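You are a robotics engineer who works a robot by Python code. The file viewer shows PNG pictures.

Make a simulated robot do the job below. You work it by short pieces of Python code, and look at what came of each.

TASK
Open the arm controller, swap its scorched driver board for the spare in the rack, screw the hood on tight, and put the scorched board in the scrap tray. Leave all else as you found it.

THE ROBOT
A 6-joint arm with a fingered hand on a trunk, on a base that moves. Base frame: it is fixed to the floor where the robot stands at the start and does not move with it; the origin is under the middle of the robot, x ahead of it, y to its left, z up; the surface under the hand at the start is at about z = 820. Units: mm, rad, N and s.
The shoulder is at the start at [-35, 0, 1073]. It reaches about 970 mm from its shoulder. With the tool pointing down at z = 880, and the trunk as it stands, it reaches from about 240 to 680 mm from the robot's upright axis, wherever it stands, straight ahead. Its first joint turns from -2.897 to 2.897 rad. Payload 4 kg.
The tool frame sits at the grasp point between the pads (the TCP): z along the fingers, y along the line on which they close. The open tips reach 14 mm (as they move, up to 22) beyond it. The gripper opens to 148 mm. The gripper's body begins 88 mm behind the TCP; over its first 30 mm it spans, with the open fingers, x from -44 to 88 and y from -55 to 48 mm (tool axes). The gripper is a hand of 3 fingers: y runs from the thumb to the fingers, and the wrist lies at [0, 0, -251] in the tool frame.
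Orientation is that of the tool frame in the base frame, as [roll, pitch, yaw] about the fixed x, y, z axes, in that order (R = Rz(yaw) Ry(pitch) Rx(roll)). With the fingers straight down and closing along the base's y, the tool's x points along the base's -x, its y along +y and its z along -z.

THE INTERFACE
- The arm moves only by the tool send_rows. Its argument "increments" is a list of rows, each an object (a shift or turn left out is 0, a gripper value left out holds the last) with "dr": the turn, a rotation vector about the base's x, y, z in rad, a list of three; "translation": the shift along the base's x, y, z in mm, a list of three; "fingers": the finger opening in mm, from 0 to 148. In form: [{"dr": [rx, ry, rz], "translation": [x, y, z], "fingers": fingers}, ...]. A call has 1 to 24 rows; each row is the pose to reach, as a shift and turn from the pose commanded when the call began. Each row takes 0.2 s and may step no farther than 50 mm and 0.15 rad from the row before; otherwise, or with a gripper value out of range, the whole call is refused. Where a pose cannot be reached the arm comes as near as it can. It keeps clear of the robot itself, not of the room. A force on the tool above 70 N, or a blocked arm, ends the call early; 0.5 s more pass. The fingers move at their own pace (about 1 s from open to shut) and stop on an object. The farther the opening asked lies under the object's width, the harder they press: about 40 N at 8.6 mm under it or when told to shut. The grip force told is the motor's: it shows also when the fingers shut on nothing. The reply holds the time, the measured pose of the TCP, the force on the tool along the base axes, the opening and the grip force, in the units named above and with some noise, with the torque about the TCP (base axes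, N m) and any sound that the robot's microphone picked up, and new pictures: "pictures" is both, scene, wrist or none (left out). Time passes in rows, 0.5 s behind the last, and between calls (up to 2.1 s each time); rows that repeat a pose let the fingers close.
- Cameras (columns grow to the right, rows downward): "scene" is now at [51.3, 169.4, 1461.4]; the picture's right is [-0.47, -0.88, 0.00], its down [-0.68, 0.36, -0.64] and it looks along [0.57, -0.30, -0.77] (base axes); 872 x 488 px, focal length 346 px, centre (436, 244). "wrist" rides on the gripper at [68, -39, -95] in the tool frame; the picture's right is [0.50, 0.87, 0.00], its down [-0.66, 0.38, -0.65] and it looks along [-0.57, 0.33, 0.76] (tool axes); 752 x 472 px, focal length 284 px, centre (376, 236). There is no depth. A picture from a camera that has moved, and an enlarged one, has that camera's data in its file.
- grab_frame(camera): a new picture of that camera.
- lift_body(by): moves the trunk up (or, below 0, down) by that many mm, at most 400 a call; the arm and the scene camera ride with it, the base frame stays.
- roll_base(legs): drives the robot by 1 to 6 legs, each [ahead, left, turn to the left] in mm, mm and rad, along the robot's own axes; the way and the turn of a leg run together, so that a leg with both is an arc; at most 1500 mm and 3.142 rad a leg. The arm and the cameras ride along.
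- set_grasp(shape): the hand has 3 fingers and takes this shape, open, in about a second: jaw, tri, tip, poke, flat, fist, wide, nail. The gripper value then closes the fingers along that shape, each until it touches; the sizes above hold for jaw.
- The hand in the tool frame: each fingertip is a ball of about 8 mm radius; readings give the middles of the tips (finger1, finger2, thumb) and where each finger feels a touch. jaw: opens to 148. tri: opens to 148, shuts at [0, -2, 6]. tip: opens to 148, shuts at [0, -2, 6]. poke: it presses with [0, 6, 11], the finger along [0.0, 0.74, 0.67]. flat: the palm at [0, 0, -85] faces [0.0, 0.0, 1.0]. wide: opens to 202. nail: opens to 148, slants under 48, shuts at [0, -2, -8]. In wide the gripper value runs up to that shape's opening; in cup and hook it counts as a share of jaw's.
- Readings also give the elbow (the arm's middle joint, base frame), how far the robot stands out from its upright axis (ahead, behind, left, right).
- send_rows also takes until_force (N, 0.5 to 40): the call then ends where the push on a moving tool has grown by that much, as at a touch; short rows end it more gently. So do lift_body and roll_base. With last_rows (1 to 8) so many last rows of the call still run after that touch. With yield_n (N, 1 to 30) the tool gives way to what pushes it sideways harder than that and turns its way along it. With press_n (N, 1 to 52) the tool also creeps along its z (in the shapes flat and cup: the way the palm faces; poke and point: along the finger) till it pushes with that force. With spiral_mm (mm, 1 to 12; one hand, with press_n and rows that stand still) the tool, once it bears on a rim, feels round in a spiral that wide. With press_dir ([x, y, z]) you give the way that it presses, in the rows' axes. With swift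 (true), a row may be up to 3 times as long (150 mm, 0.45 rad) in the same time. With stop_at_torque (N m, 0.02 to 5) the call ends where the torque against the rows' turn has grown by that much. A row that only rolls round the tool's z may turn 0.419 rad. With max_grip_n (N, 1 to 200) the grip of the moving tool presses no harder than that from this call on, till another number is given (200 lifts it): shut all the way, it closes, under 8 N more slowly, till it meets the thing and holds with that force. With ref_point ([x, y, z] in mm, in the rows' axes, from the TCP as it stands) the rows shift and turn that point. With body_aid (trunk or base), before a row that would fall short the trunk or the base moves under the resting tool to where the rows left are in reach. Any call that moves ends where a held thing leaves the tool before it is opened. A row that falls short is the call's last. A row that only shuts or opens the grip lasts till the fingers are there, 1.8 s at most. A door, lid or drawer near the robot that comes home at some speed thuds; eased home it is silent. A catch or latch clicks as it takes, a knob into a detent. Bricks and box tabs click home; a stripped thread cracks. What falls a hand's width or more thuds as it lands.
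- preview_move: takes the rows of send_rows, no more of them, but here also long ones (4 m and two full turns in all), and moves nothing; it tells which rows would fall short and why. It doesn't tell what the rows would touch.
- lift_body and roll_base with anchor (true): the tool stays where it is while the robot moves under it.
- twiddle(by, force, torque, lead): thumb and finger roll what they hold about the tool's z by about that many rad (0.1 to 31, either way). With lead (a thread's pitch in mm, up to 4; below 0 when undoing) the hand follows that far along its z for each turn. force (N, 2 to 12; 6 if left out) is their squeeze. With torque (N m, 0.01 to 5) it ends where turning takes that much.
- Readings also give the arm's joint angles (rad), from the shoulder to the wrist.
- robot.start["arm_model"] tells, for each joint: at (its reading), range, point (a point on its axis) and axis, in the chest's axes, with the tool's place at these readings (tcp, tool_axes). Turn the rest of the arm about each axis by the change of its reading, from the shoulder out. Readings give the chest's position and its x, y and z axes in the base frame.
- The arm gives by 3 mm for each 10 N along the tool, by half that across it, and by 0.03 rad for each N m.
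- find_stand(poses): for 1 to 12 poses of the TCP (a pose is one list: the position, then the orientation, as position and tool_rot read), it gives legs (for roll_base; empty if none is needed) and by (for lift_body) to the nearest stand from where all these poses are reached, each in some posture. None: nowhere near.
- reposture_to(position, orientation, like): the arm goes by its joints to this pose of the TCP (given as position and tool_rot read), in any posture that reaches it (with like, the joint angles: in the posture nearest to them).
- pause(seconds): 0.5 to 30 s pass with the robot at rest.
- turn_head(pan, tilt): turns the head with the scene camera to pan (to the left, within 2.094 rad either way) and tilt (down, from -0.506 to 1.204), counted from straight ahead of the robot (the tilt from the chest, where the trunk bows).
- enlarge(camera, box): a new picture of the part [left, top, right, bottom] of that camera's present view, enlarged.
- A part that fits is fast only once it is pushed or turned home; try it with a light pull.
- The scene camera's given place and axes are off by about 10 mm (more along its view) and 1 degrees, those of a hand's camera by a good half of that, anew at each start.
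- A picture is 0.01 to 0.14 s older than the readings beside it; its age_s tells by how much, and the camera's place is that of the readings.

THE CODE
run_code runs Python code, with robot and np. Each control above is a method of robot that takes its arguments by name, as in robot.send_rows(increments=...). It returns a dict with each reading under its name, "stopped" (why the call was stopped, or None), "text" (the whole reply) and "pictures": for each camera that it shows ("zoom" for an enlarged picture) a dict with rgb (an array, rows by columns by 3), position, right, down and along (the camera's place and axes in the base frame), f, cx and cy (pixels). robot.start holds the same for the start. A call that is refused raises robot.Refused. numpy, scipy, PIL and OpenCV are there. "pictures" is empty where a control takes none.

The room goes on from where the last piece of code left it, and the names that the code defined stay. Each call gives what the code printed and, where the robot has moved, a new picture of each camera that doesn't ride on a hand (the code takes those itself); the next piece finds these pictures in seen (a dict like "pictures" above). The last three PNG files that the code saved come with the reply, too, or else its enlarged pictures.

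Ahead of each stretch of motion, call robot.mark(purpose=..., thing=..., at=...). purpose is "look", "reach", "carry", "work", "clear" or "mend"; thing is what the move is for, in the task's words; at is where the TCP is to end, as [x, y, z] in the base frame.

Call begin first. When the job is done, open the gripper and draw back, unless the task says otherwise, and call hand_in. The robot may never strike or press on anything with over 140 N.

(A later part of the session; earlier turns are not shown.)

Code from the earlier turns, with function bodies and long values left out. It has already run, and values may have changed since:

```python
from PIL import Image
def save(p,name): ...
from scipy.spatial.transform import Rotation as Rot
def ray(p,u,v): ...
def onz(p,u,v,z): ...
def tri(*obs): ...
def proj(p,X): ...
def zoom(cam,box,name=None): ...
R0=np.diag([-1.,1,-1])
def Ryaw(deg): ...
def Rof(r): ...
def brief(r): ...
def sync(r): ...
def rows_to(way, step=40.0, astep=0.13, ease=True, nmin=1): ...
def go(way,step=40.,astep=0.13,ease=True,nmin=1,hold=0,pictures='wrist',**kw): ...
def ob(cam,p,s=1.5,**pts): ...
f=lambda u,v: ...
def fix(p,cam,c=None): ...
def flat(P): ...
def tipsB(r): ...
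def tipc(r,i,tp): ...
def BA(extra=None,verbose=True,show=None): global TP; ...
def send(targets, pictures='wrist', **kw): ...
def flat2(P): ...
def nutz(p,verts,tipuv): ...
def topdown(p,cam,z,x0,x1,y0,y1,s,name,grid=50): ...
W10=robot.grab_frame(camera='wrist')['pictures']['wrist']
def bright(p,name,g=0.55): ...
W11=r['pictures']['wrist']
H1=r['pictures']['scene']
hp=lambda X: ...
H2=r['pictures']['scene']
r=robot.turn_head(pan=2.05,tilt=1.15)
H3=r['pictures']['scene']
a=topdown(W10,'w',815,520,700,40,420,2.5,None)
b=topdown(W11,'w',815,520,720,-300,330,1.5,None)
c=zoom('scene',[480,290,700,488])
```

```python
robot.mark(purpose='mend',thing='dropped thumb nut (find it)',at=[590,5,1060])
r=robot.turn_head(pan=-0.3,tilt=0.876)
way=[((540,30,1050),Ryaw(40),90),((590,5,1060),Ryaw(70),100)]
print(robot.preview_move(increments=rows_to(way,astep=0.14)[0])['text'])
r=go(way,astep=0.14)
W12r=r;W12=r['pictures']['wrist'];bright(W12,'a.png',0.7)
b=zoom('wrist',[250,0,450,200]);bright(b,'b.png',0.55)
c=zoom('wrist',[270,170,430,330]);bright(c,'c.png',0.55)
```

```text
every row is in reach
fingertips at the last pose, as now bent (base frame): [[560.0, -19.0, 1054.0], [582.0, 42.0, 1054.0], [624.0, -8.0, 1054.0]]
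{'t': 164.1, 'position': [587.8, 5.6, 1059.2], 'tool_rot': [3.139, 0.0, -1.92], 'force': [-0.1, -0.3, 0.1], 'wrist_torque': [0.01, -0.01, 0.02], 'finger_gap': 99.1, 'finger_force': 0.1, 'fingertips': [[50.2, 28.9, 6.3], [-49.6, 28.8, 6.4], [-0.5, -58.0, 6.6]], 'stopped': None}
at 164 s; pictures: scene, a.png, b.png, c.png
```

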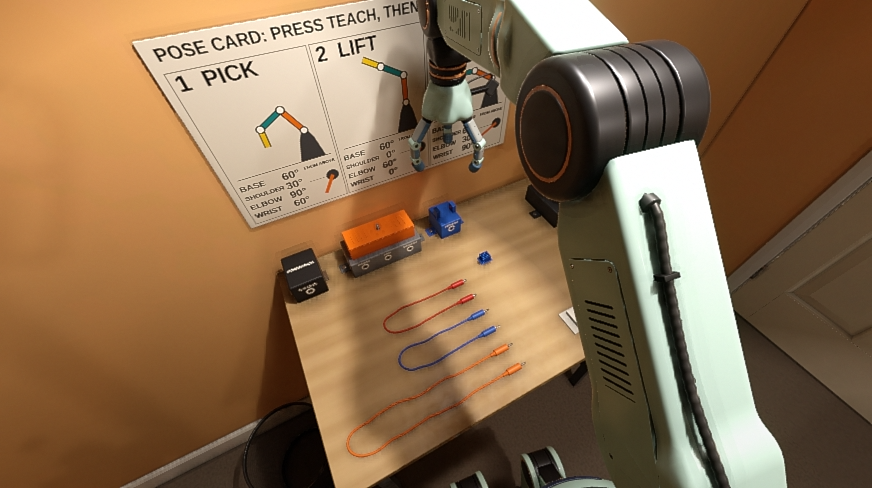

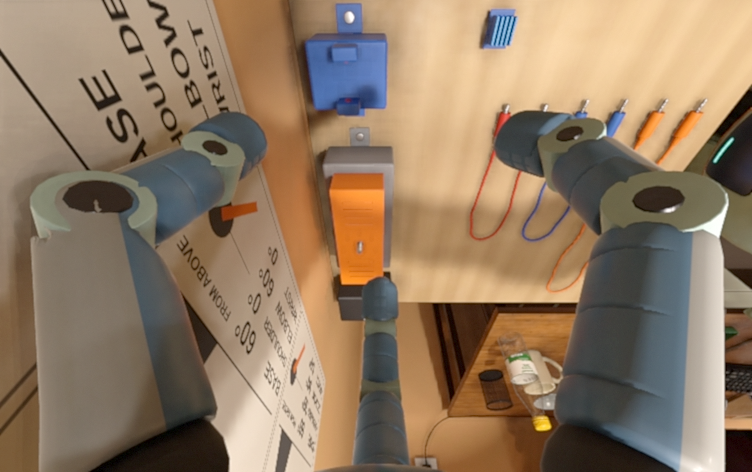

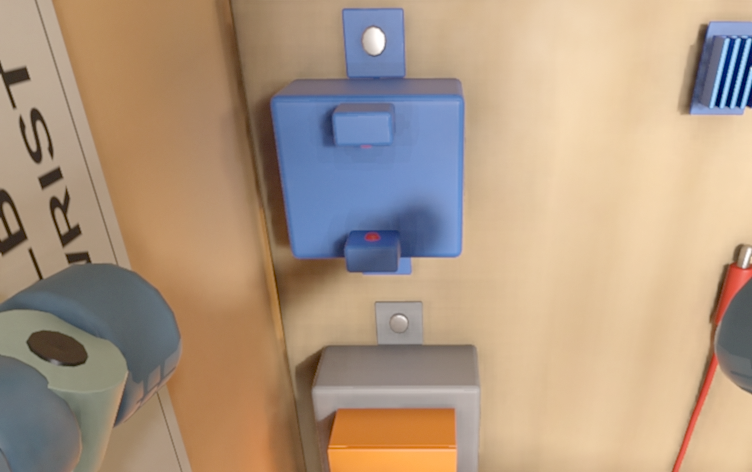

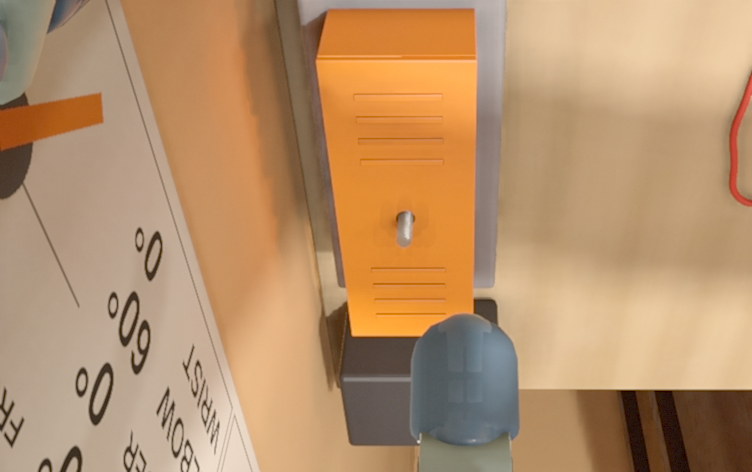

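```python
a=zoom('wrist',[400,280,620,440]);bright(a,'a.png',0.5)
b=zoom('scene',[200,340,640,488]);bright(b,'b.png',0.45)
c=zoom('wrist',[310,250,380,330]);bright(c,'c.png',0.45)
```

```text
at 164 s; pictures: a.png, b.png, c.png
```

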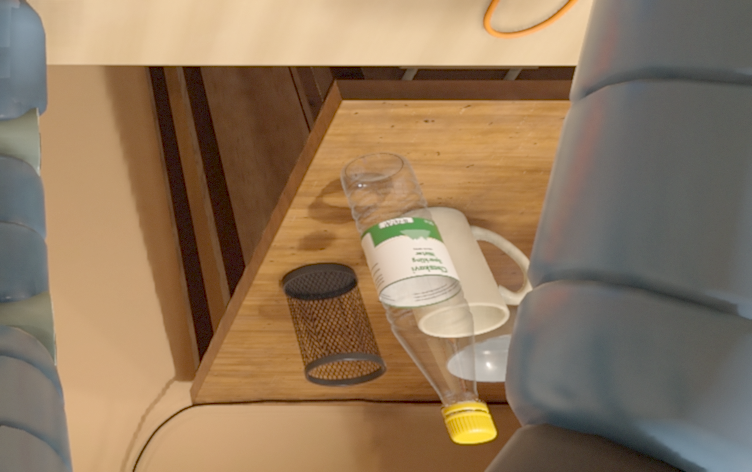

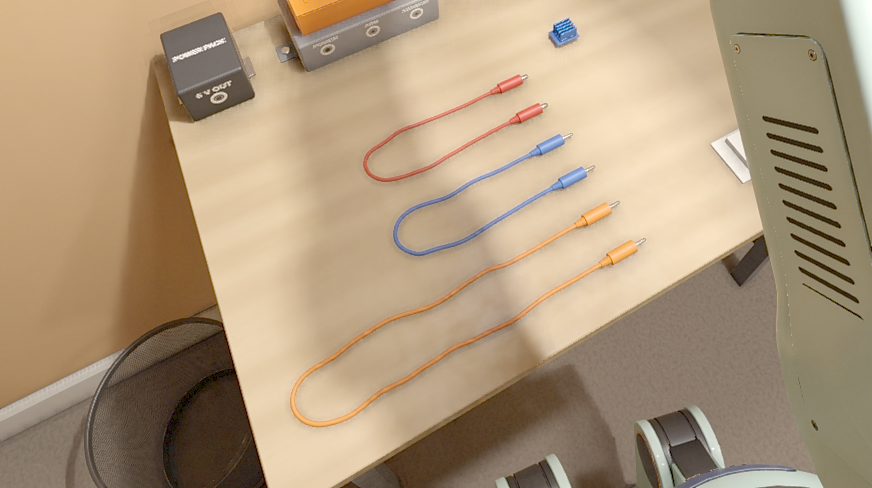

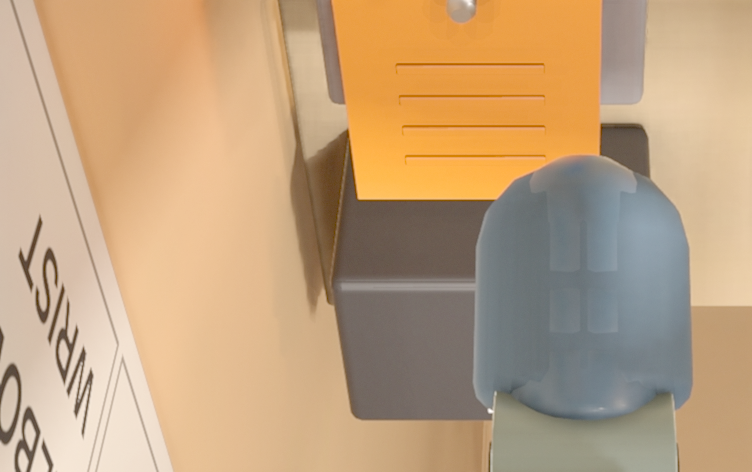

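```python
robot.mark(purpose='mend',thing='dropped thumb nut (find it)',at=[190,5,1060])
r=robot.roll_base(legs=[[-400,0,0]]);print(r['text']);sync(r)
H4=r['pictures']['scene'];bright(H4,'a.png',0.55)
W13=robot.grab_frame(camera='wrist')['pictures']['wrist'];bright(W13,'b.png',0.55)
```

```text
t: 166.8
position: [190.0, 5.3, 1059.4]
tool_rot: [3.141, 0.0, -1.922]
force: [0.3, 0.0, -0.1]
wrist_torque: [-0.01, -0.03, 0.0]
finger_gap: 99.1
finger_force: 0.0
shape: tip
fingertips: [[50.2, 28.9, 6.3], [-49.6, 28.8, 6.4], [-0.5, -58.0, 6.6]]
joint angles: [-0.009, 0.555, 0.0, 1.004, -0.002, 1.415, -2.782]
elbow: [-159.1, -0.4, 1327.4]
trunk travel left (down, up): [-225.0, 92.0]
robot x, y, heading: [-397.7, 3.6, 0.004]
stands out: [669.0, 303.0, 352.0, 260.0]
chest position: [-463.1, -0.7, 1077.8]
chest axes: [[0.9858, 0.0, -0.1682], [0.0, 1.0, 0.0], [0.1682, 0.0, 0.9858]]
head pan, tilt: [-0.298, 0.876]
at 167 s; pictures: scene, a.png, b.png
```

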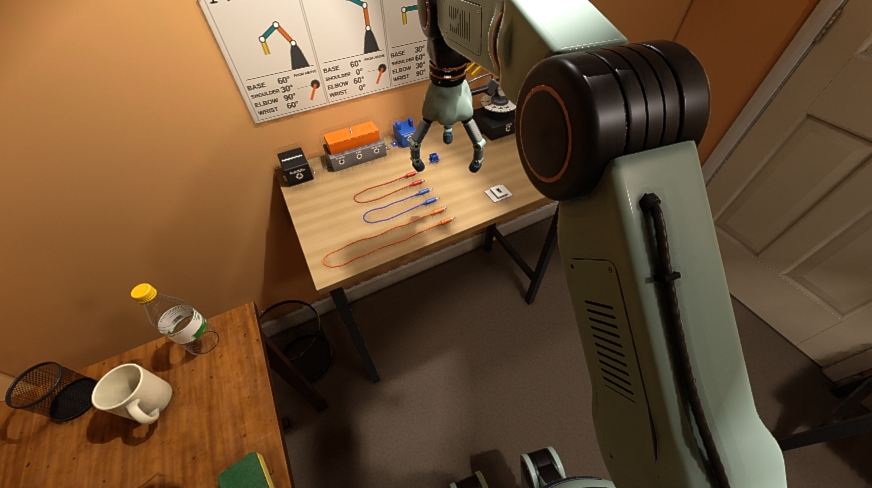

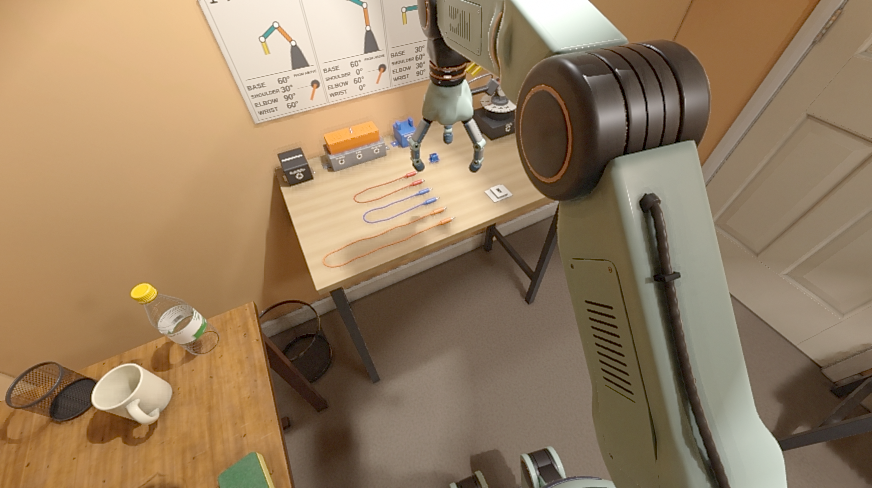

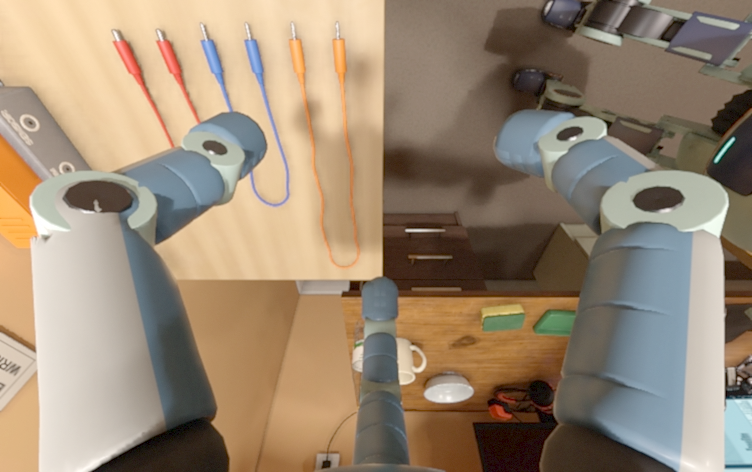

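```python
a=zoom('scene',[465,210,545,270]);bright(a,'a.png',0.5)
b=zoom('scene',[250,210,600,420]);bright(b,'b.png',0.45)
c=zoom('wrist',[380,0,752,290]);bright(c,'c.png',0.5)
Hz=a
```

```text
at 167 s; pictures: a.png, b.png, c.png
```

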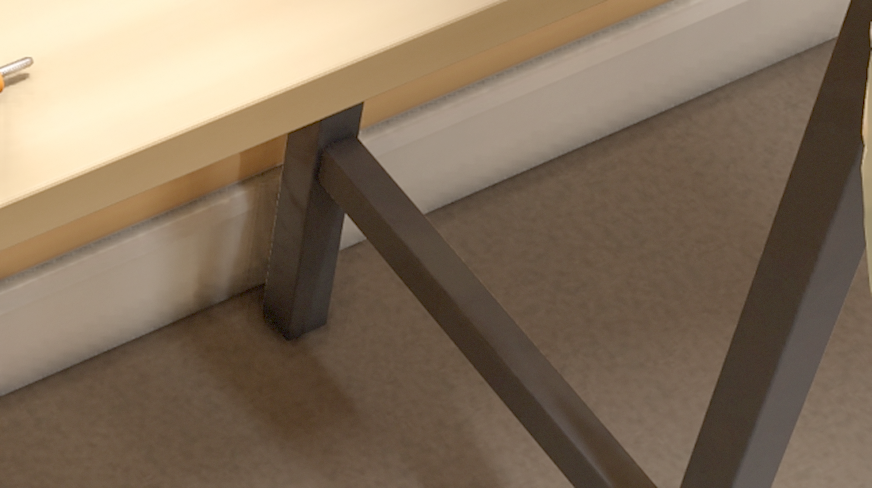

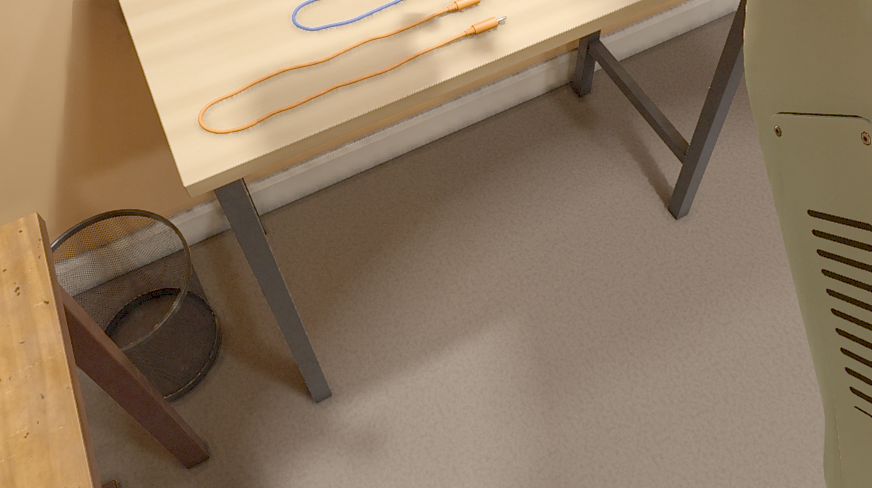

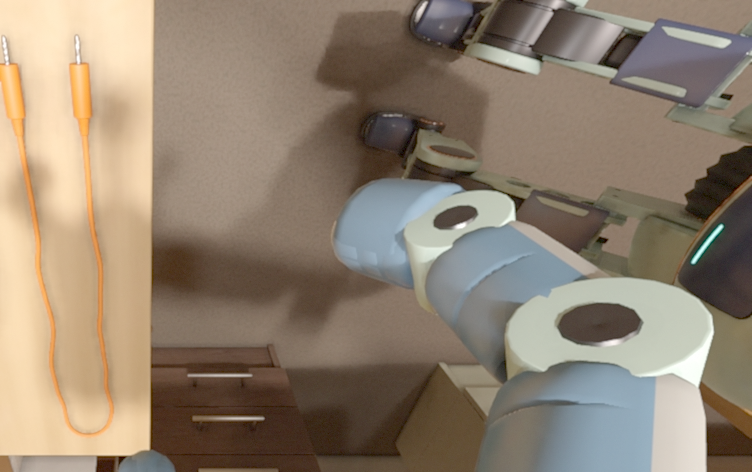

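```python
robot.mark(purpose='mend',thing='dropped thumb nut (find it)',at=[150,-200,1130])
way=[((150,-200,1130),Ryaw(-85),148)]
print(robot.preview_move(increments=rows_to(way,astep=0.14)[0])['text'])
r=go(way,astep=0.14)
W14r=r;W14=r['pictures']['wrist'];bright(W14,'a.png',0.6)
```

```text
every row is in reach
fingertips at the last pose, as now bent (base frame): [[175.0, -148.0, 1125.0], [184.0, -248.0, 1125.0], [93.0, -205.0, 1125.0]]
{'t': 171.5, 'position': [149.9, -200.6, 1131.2], 'tool_rot': [3.14, -0.002, 1.662], 'force': [-0.1, -0.2, -0.4], 'wrist_torque': [-0.01, 0.01, 0.03], 'finger_gap': 147.3, 'finger_force': 0.0, 'fingertips': [[70.9, 41.3, 6.5], [-71.6, 41.3, 5.9], [-0.1, -81.8, 6.3]], 'stopped': None}
at 171 s; pictures: scene, a.png
```

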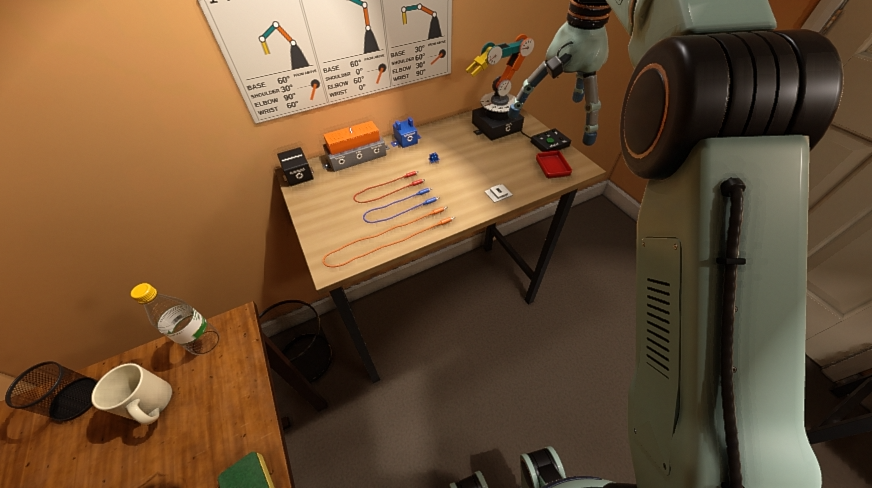

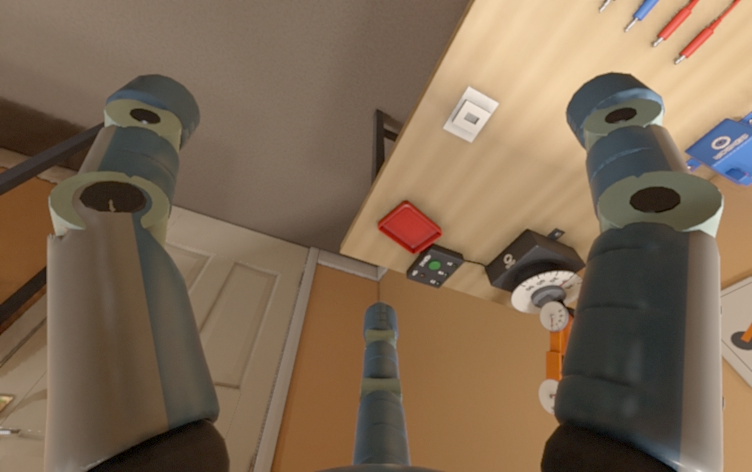

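```python
a=zoom('scene',[440,20,640,200]);bright(a,'a.png',0.6)
b=zoom('wrist',[340,170,620,340]);bright(b,'b.png',0.6)
c=zoom('scene',[480,160,660,340]);bright(c,'c.png',0.45)
```

```text
at 171 s; pictures: a.png, b.png, c.png
```

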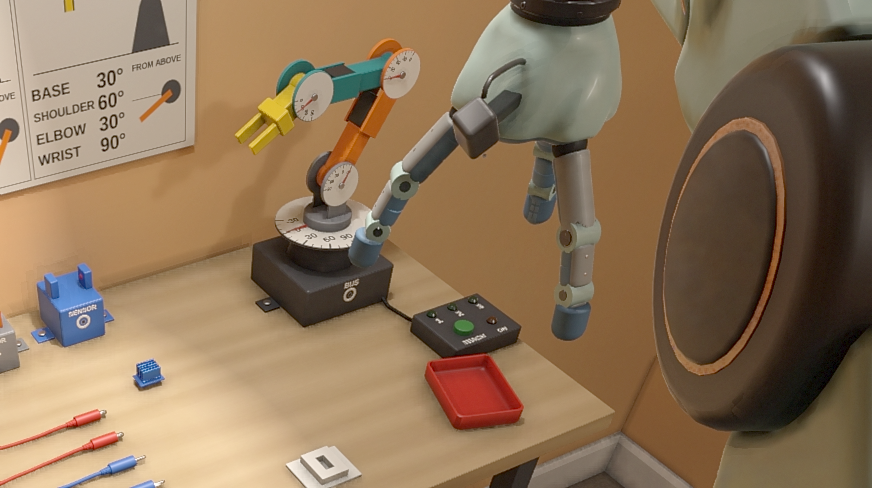

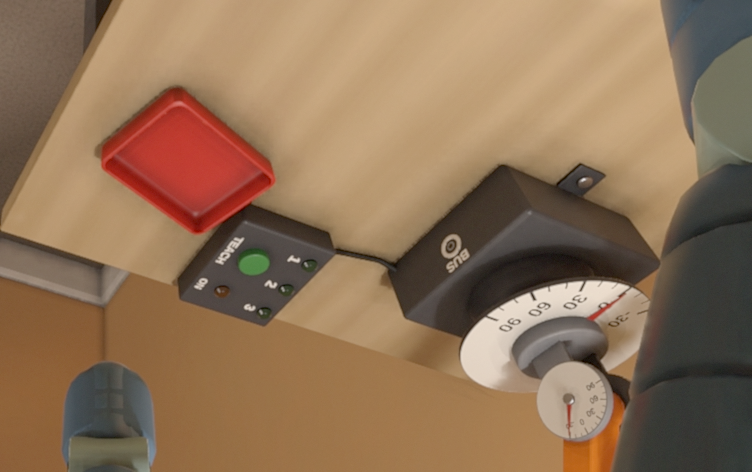

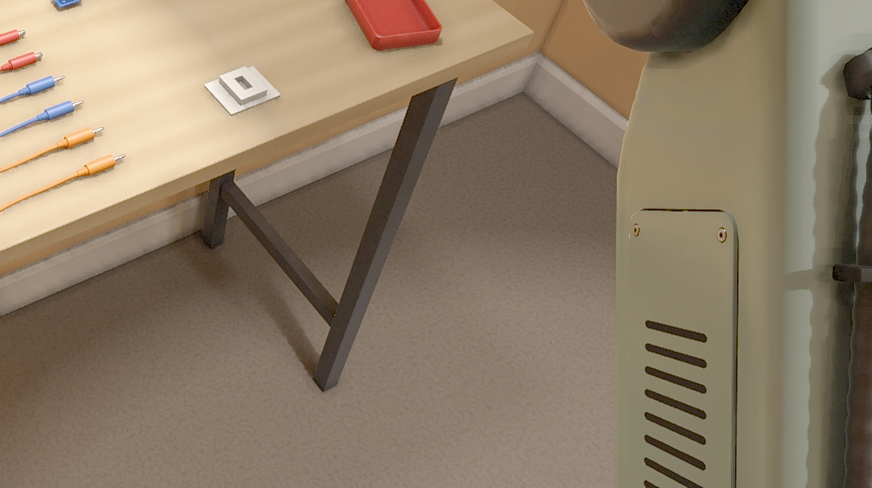

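```python
a=zoom('wrist',[0,0,460,290]);bright(a,'a.png',0.5)
b=zoom('scene',[250,280,420,488]);bright(b,'b.png',0.4)
r=robot.turn_head(pan=2.09,tilt=0.95);H5=r['pictures']['scene'];bright(H5,'c.png',0.5)
```

```text
at 174 s; pictures: scene, a.png, b.png, c.png
```

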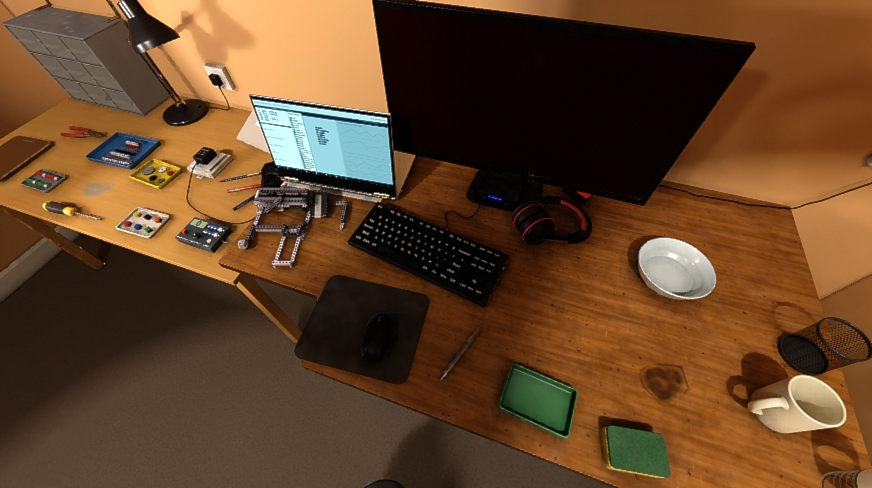

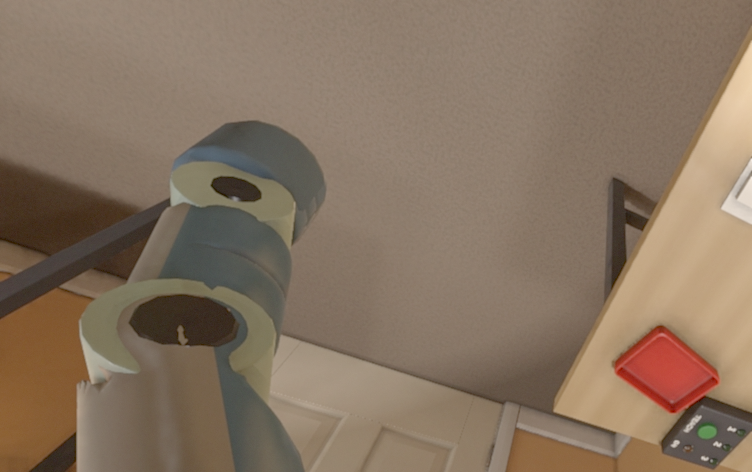

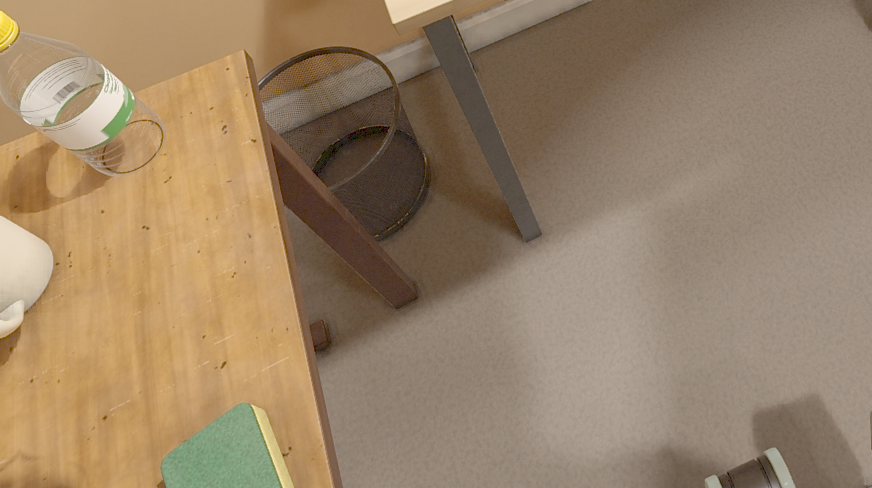

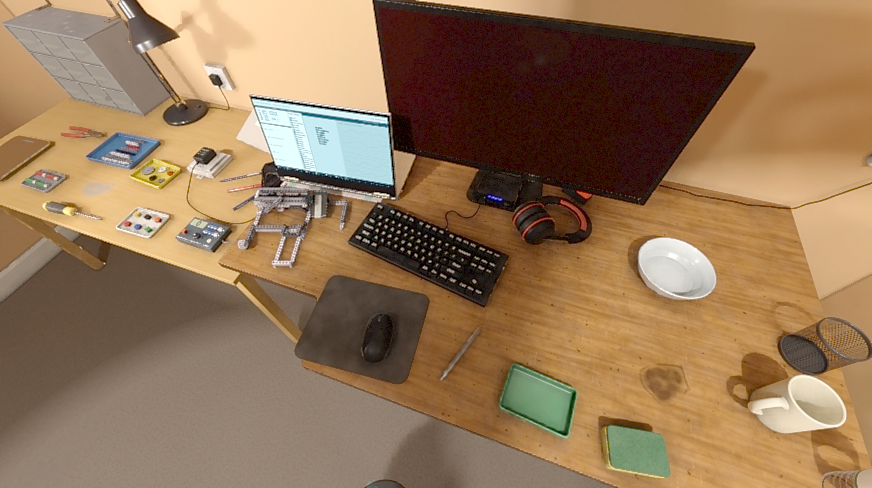

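```python
a=zoom('scene',[0,220,480,488]);bright(a,'a.png',0.45)
r=robot.turn_head(pan=-2.09,tilt=1.0);H6=r['pictures']['scene'];bright(H6,'c.png',0.5)
```

```text
at 178 s; pictures: scene, a.png, c.png
```

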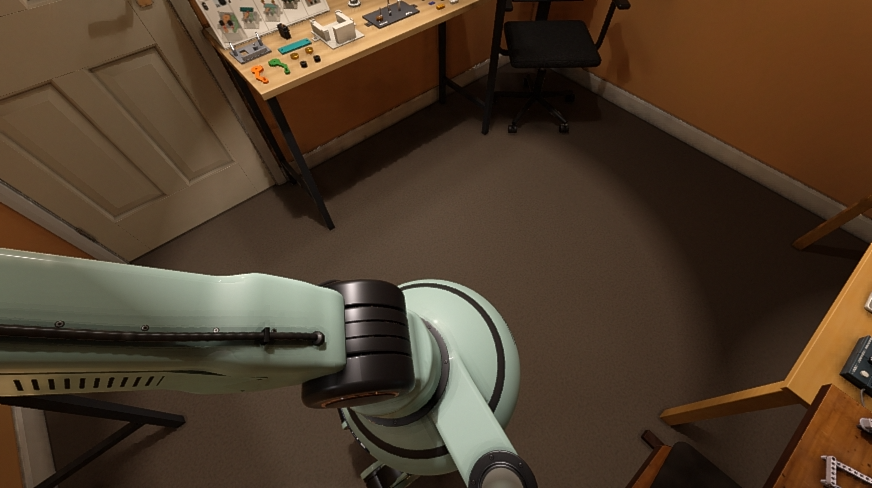

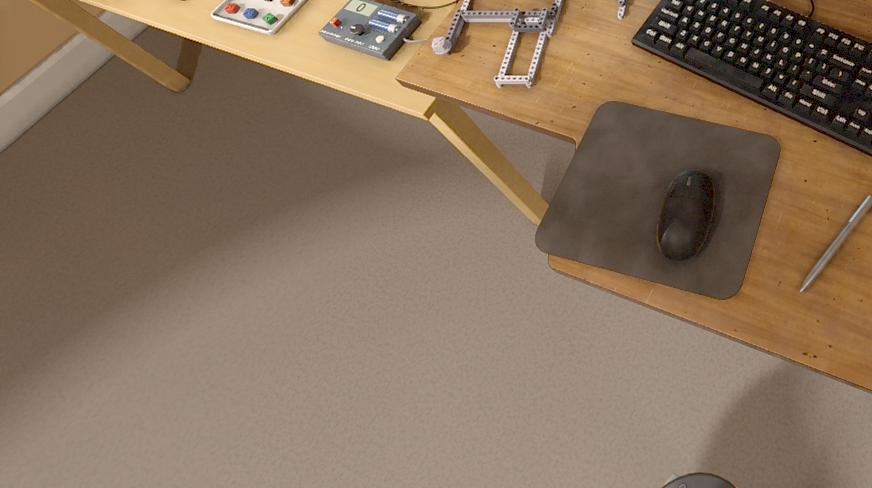

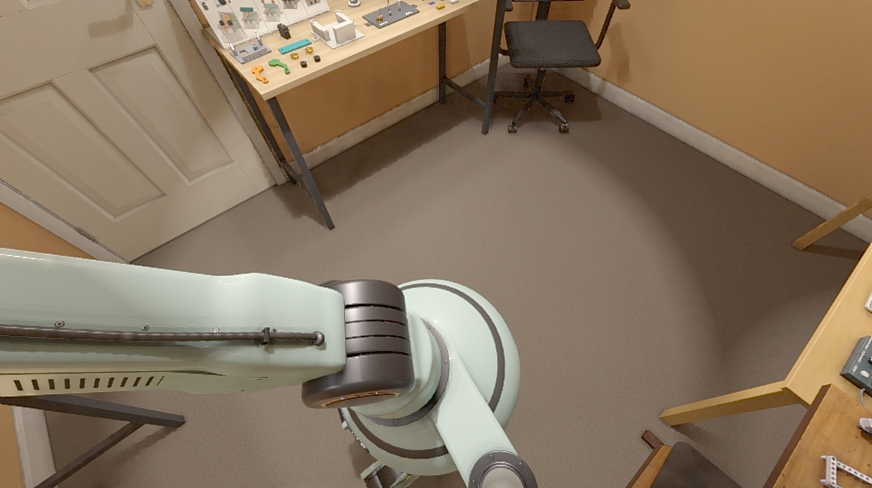

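```python
F=lambda p:fix(p,'s')
print('side table corner',tri((F(H1),413,254),(F(H4),255,303),(F(H3),609,345)))
print('far corner',tri((F(H1),175,112),(F(H3),635,68),(F(H5),791,208)))
print('bottle cap',tri((F(H1),330,200),(F(H4),143,291),(F(H3),636,245)))
print('desk FL',tri((F(H1),451,320),(F(H4),316,290),(F(H3),555,414)))
print('basket',onz(F(H1),441,277,0),onz(F(H4),306,357,0),onz(F(H3),577,372,0))
print('room corner',onz(F(H1),331,170,0))
print('legs',onz(F(H4),376,380,0),onz(F(H4),322,408,0),onz(F(H4),286,422,0),onz(F(H4),529,302,0),onz(F(H4),488,250,0))
ims=[]
for p,c in [(H1,'s'),(H4,'s'),(W13,'w'),(H3,'s')]:
    im=topdown(p,c,0,-700,750,-300,1300,0.5,None,grid=200);ims.append((255*(im/255.)**.5).astype(np.uint8))
Image.fromarray(np.vstack([np.hstack(ims[:2]),np.hstack(ims[2:])])).save('a.png')
```

```text
side table corner (array([191.3, 493.2, 741.5]), [2.4, 3.9, 1.6])
far corner (array([  53.5, 1274.2,  736.2]), [4.7, 4.8, 2.5])
bottle cap (array([112.4, 583.9, 962.7]), [2.9, 1.7, 3.6])
desk FL (array([120.2, 326.7, 826.2]), [4.7, 1.2, 5.7])
basket [373.90497892 580.74841159   0.        ] [385.59385344 579.36841235   0.        ] [373.29578598 579.97731376   0.        ]
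room corner [ 421.73478676 1374.13123538    0.        ]
legs [196.12926094 307.52714386   0.        ] [154.12424368 533.03101549   0.        ] [145.13951398 671.72366093   0.        ] [ 333.75309362 -463.23097404    0.        ] [ 688.63228497 -400.89795105    0.        ]
at 178 s; pictures: a.png
```

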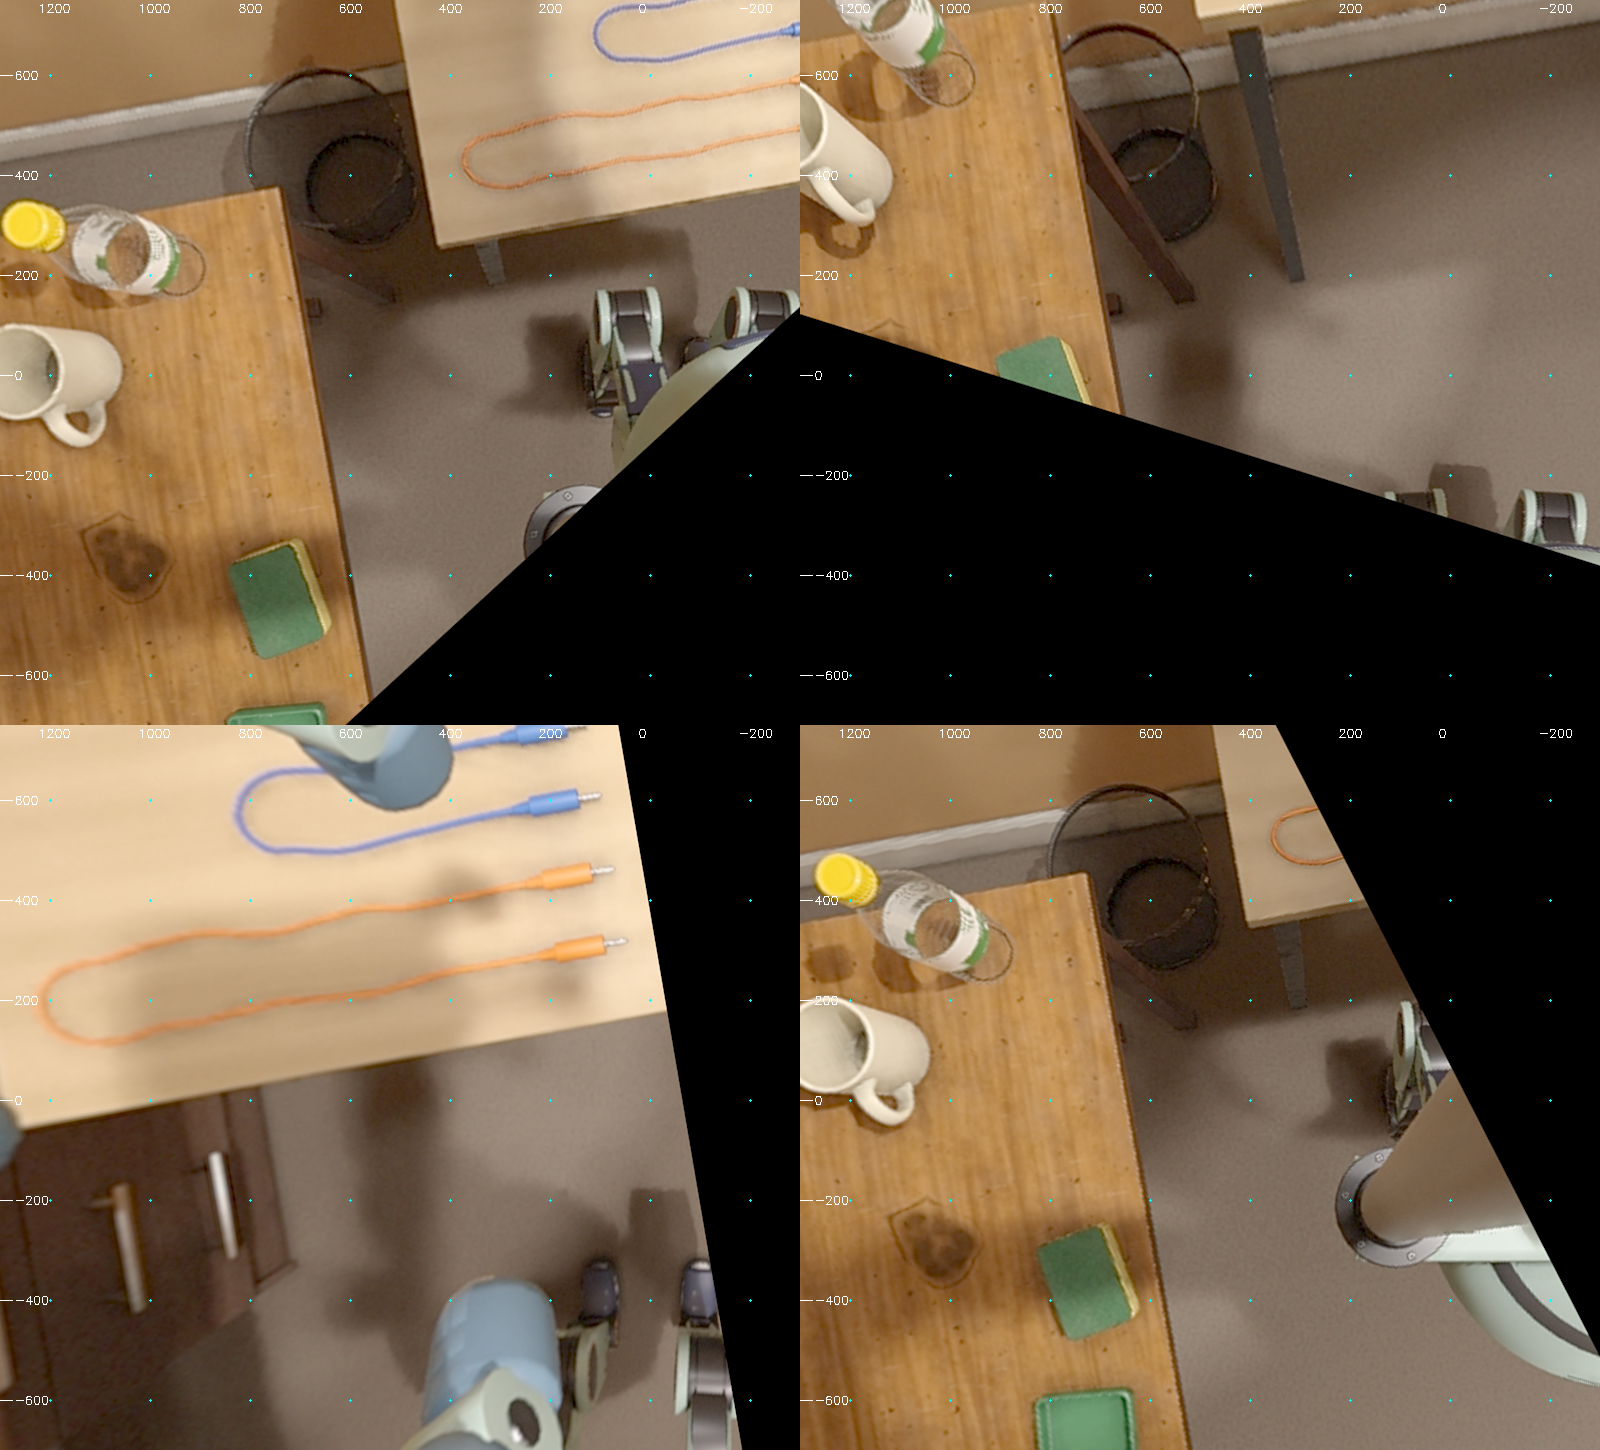

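```python
way=[((120,200,1100),Ryaw(0),100),((350-398,460,1080),Ryaw(75),100)]
rows=rows_to(way,step=45,astep=0.14)[0];print(len(rows))
print(robot.preview_move(increments=rows[:24])['text'])
print(robot.find_stand(poses=[[330,0,22,-3.1416,0,3.1416]])['text'])
```

```text
22
every row is in reach
fingertips at the last pose, as now bent (base frame): [[-105.0, 402.0, 1075.0], [-69.0, 539.0, 1075.0], [32.0, 438.0, 1075.0]]
legs: None
by: None
at 178 s; pictures: scene
```

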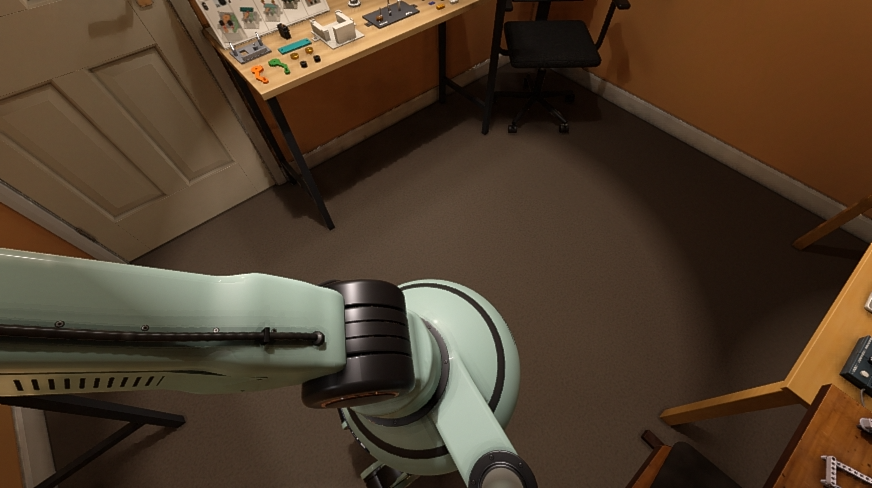

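```python
for z in [22,50,80,120,160,200,300]:
    out=[]
    for pitch in [0,0.25,0.5,0.8]:
        R=Rot.from_euler('y',-pitch).as_matrix()@R0
        e=Rot.from_matrix(R).as_euler('xyz')
        t=robot.find_stand(poses=[[-50,-50,z]+[float(v) for v in e]])
        out.append((t.get('legs'),t.get('by')))
    print(z,out)
```

```text
22 [(None, None), ([], -200.0), (None, None), (None, None)]
50 [([], -200.0), ([], -200.0), (None, None), (None, None)]
80 [([], -200.0), ([], -200.0), (None, None), (None, None)]
120 [([], -200.0), ([], -200.0), (None, None), (None, None)]
160 [([], -200.0), ([], -200.0), ([], -200.0), (None, None)]
200 [([], -200.0), ([], -200.0), ([], -200.0), ([[0.0, 0.0, -0.262]], -100.0)]
300 [([], -100.0), ([], -100.0), ([], -100.0), ([], -100.0)]
at 178 s; pictures: scene
```

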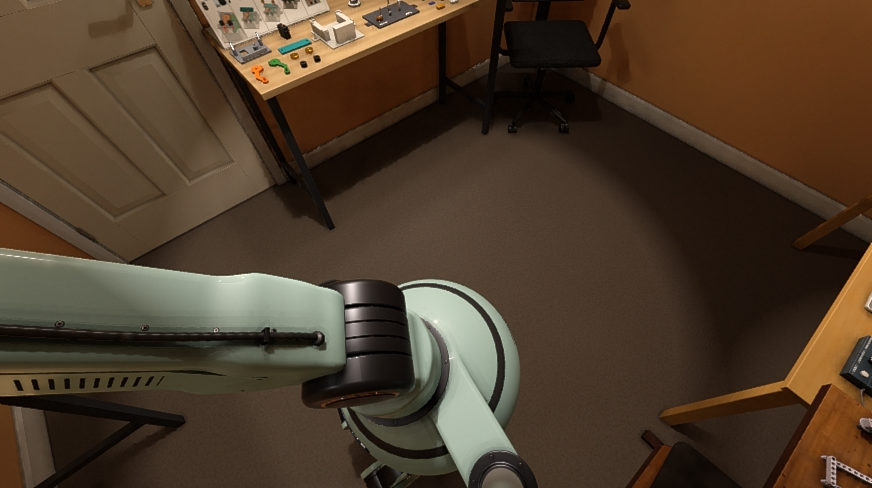

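```python
robot.mark(purpose='mend',thing='dropped thumb nut (find it)',at=[350,460,1080])
r=robot.turn_head(pan=-0.3,tilt=0.876)
way=[((120,180,1120),Ryaw(0),130),((350-398,440,1090),Ryaw(75),148)]
r=go(way,step=45,astep=0.14)
W15=r['pictures']['wrist'];bright(W15,'a.png',0.5)
r=robot.roll_base(legs=[[398,0,0]]);print(r['text']);sync(r)
H7=r['pictures']['scene']
W16=robot.grab_frame(camera='wrist')['pictures']['wrist'];bright(W16,'b.png',0.5)
```

```text
{'t': 184.9, 'position': [-47.0, 438.9, 1090.5], 'tool_rot': [-3.137, 0.002, -1.831], 'force': [-0.5, -0.1, 0.0], 'wrist_torque': [-0.03, 0.03, -0.01], 'finger_gap': 144.9, 'finger_force': 0.1, 'fingertips': [[70.9, 41.3, 6.5], [-70.6, 41.6, 4.5], [0.1, -81.6, 5.6]], 'stopped': None}
t: 187.5
position: [349.5, 437.3, 1090.4]
tool_rot: [-3.142, 0.002, -1.837]
force: [-0.7, -0.4, -0.9]
wrist_torque: [0.0, 0.0, -0.01]
finger_gap: 144.9
finger_force: 0.1
shape: tip
fingertips: [[70.9, 41.3, 6.5], [-70.6, 41.6, 4.5], [0.1, -81.6, 5.6]]
joint angles: [-0.92, 0.473, 0.0, 1.168, -0.136, 1.398, -1.944]
elbow: [140.0, 159.0, 1363.5]
trunk travel left (down, up): [-225.0, 92.0]
robot x, y, heading: [0.3, -4.7, -0.006]
stands out: [439.0, 303.0, 529.0, 260.0]
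chest position: [-66.0, -0.6, 1077.7]
chest axes: [[0.9858, -0.0048, -0.168], [0.0048, 1.0, 0.0], [0.168, -0.0008, 0.9858]]
head pan, tilt: [-0.302, 0.874]
at 187 s; pictures: scene, a.png, b.png
```

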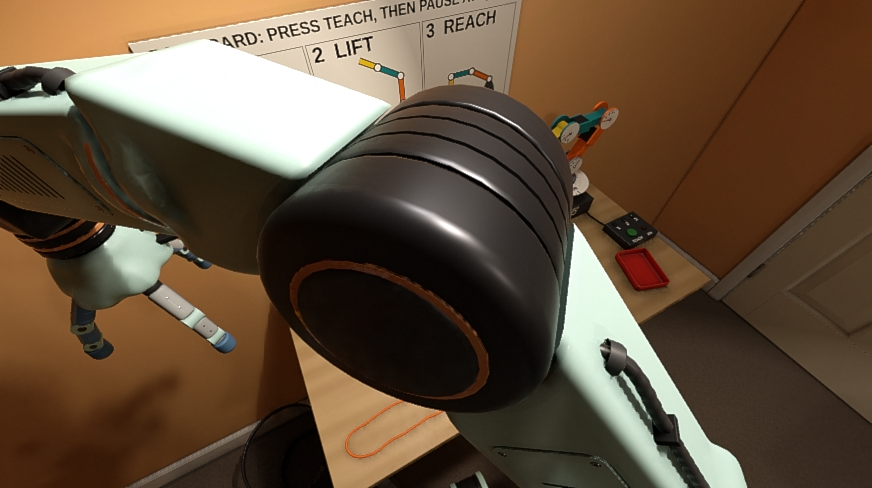

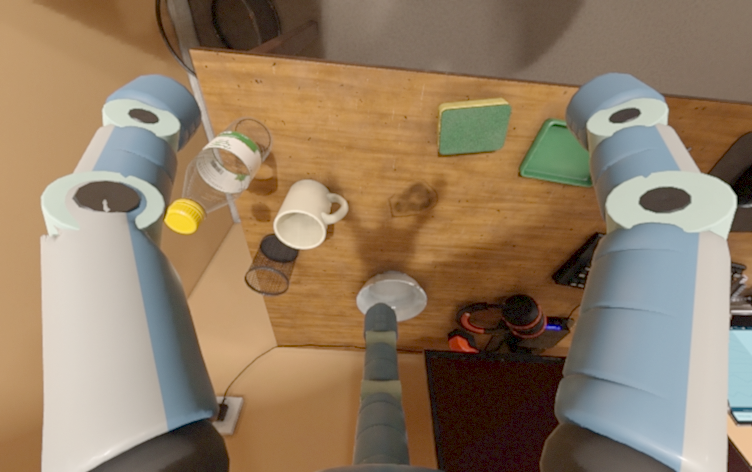

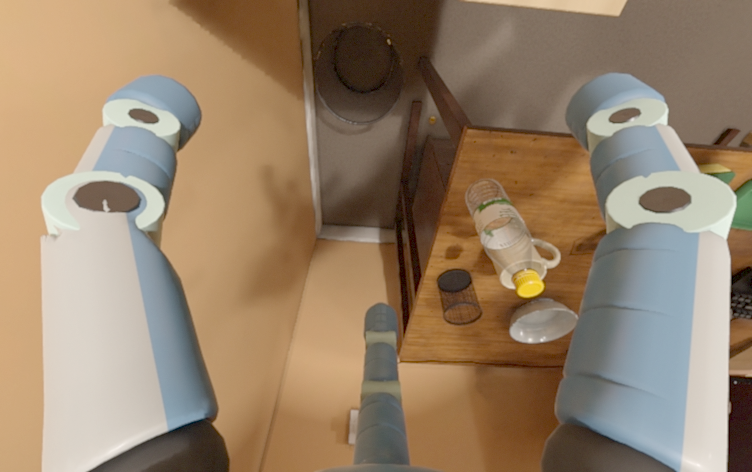

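```python
W16a=zoom('wrist',[370,40,510,200]);bright(W16a,'a.png',0.45)
W16b=zoom('wrist',[405,95,465,145]);bright(W16b,'b.png',0.45)
print(onz(fix(W16,'w'),433,119,6))
im=topdown(W16,'w',0,-200,600,300,1400,1,None,grid=100);Image.fromarray((255*(im/255.)**.45).astype(np.uint8)).save('c.png')
```

```text
[ 53.74000841 704.72199245   6.        ]
at 187 s; pictures: a.png, b.png, c.png
```

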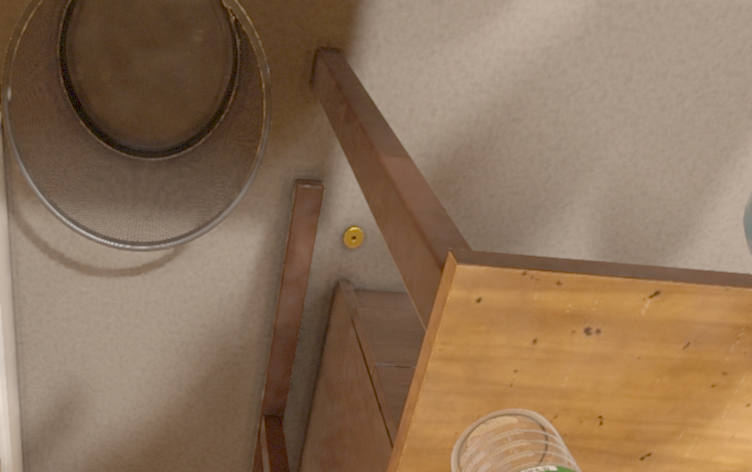

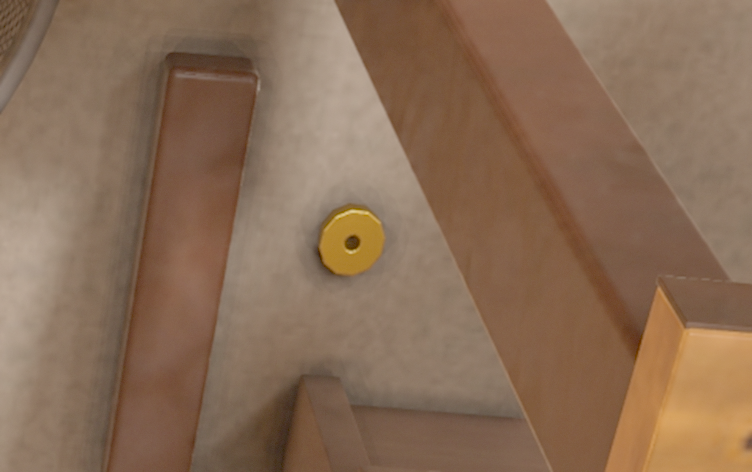

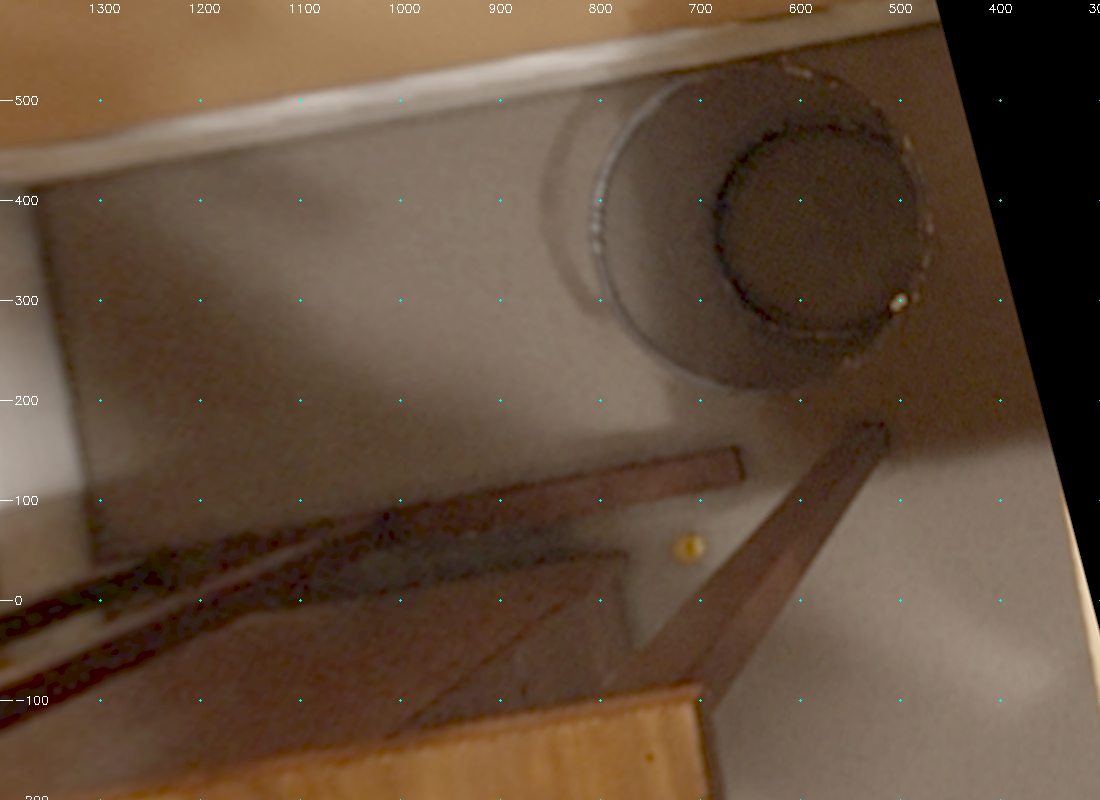

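```python
import time
def pose6(p,R): return [float(v) for v in p]+[float(v) for v in Rot.from_matrix(R).as_euler('xyz')]
def Rtilt(head,tilt,spin=0):
    # tool z leans by tilt toward the bearing head (rad); spin about tool z
    return Rot.from_euler('z',head).as_matrix()@Rot.from_euler('y',-tilt).as_matrix()@R0@Rot.from_euler('z',spin).as_matrix()
t0=time.time()
for tilt in [0,0.25,0.4,0.55,0.7,0.9]:
    for z in [15,60]:
        t=robot.find_stand(poses=[pose6((54,710,z),Rtilt(np.radians(100),tilt))]);print(tilt,z,t['legs'],t['by'])
print(time.time()-t0)
for tilt in [0,0.25,0.5]:
    for d in [300,350,400,450,500]:
        t=robot.find_stand(poses=[pose6((-d,-5,22),Rtilt(np.pi,tilt))]);print('back',tilt,d,t['legs'],t['by'])
```

```text
0 15 None None
0 60 None None
0.25 15 None None
0.25 60 None None
0.4 15 None None
0.4 60 None None
0.55 15 None None
0.55 60 None None
0.7 15 None None
0.7 60 None None
0.9 15 None None
0.9 60 None None
3.3831052780151367
back 0 300 None None
back 0 350 None None
back 0 400 None None
back 0 450 None None
back 0 500 None None
back 0.25 300 None None
back 0.25 350 None None
back 0.25 400 None None
back 0.25 450 None None
back 0.25 500 None None
back 0.5 300 None None
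back 0.5 350 None None
back 0.5 400 None None
back 0.5 450 None None
back 0.5 500 None None
at 187 s; pictures: scene
```

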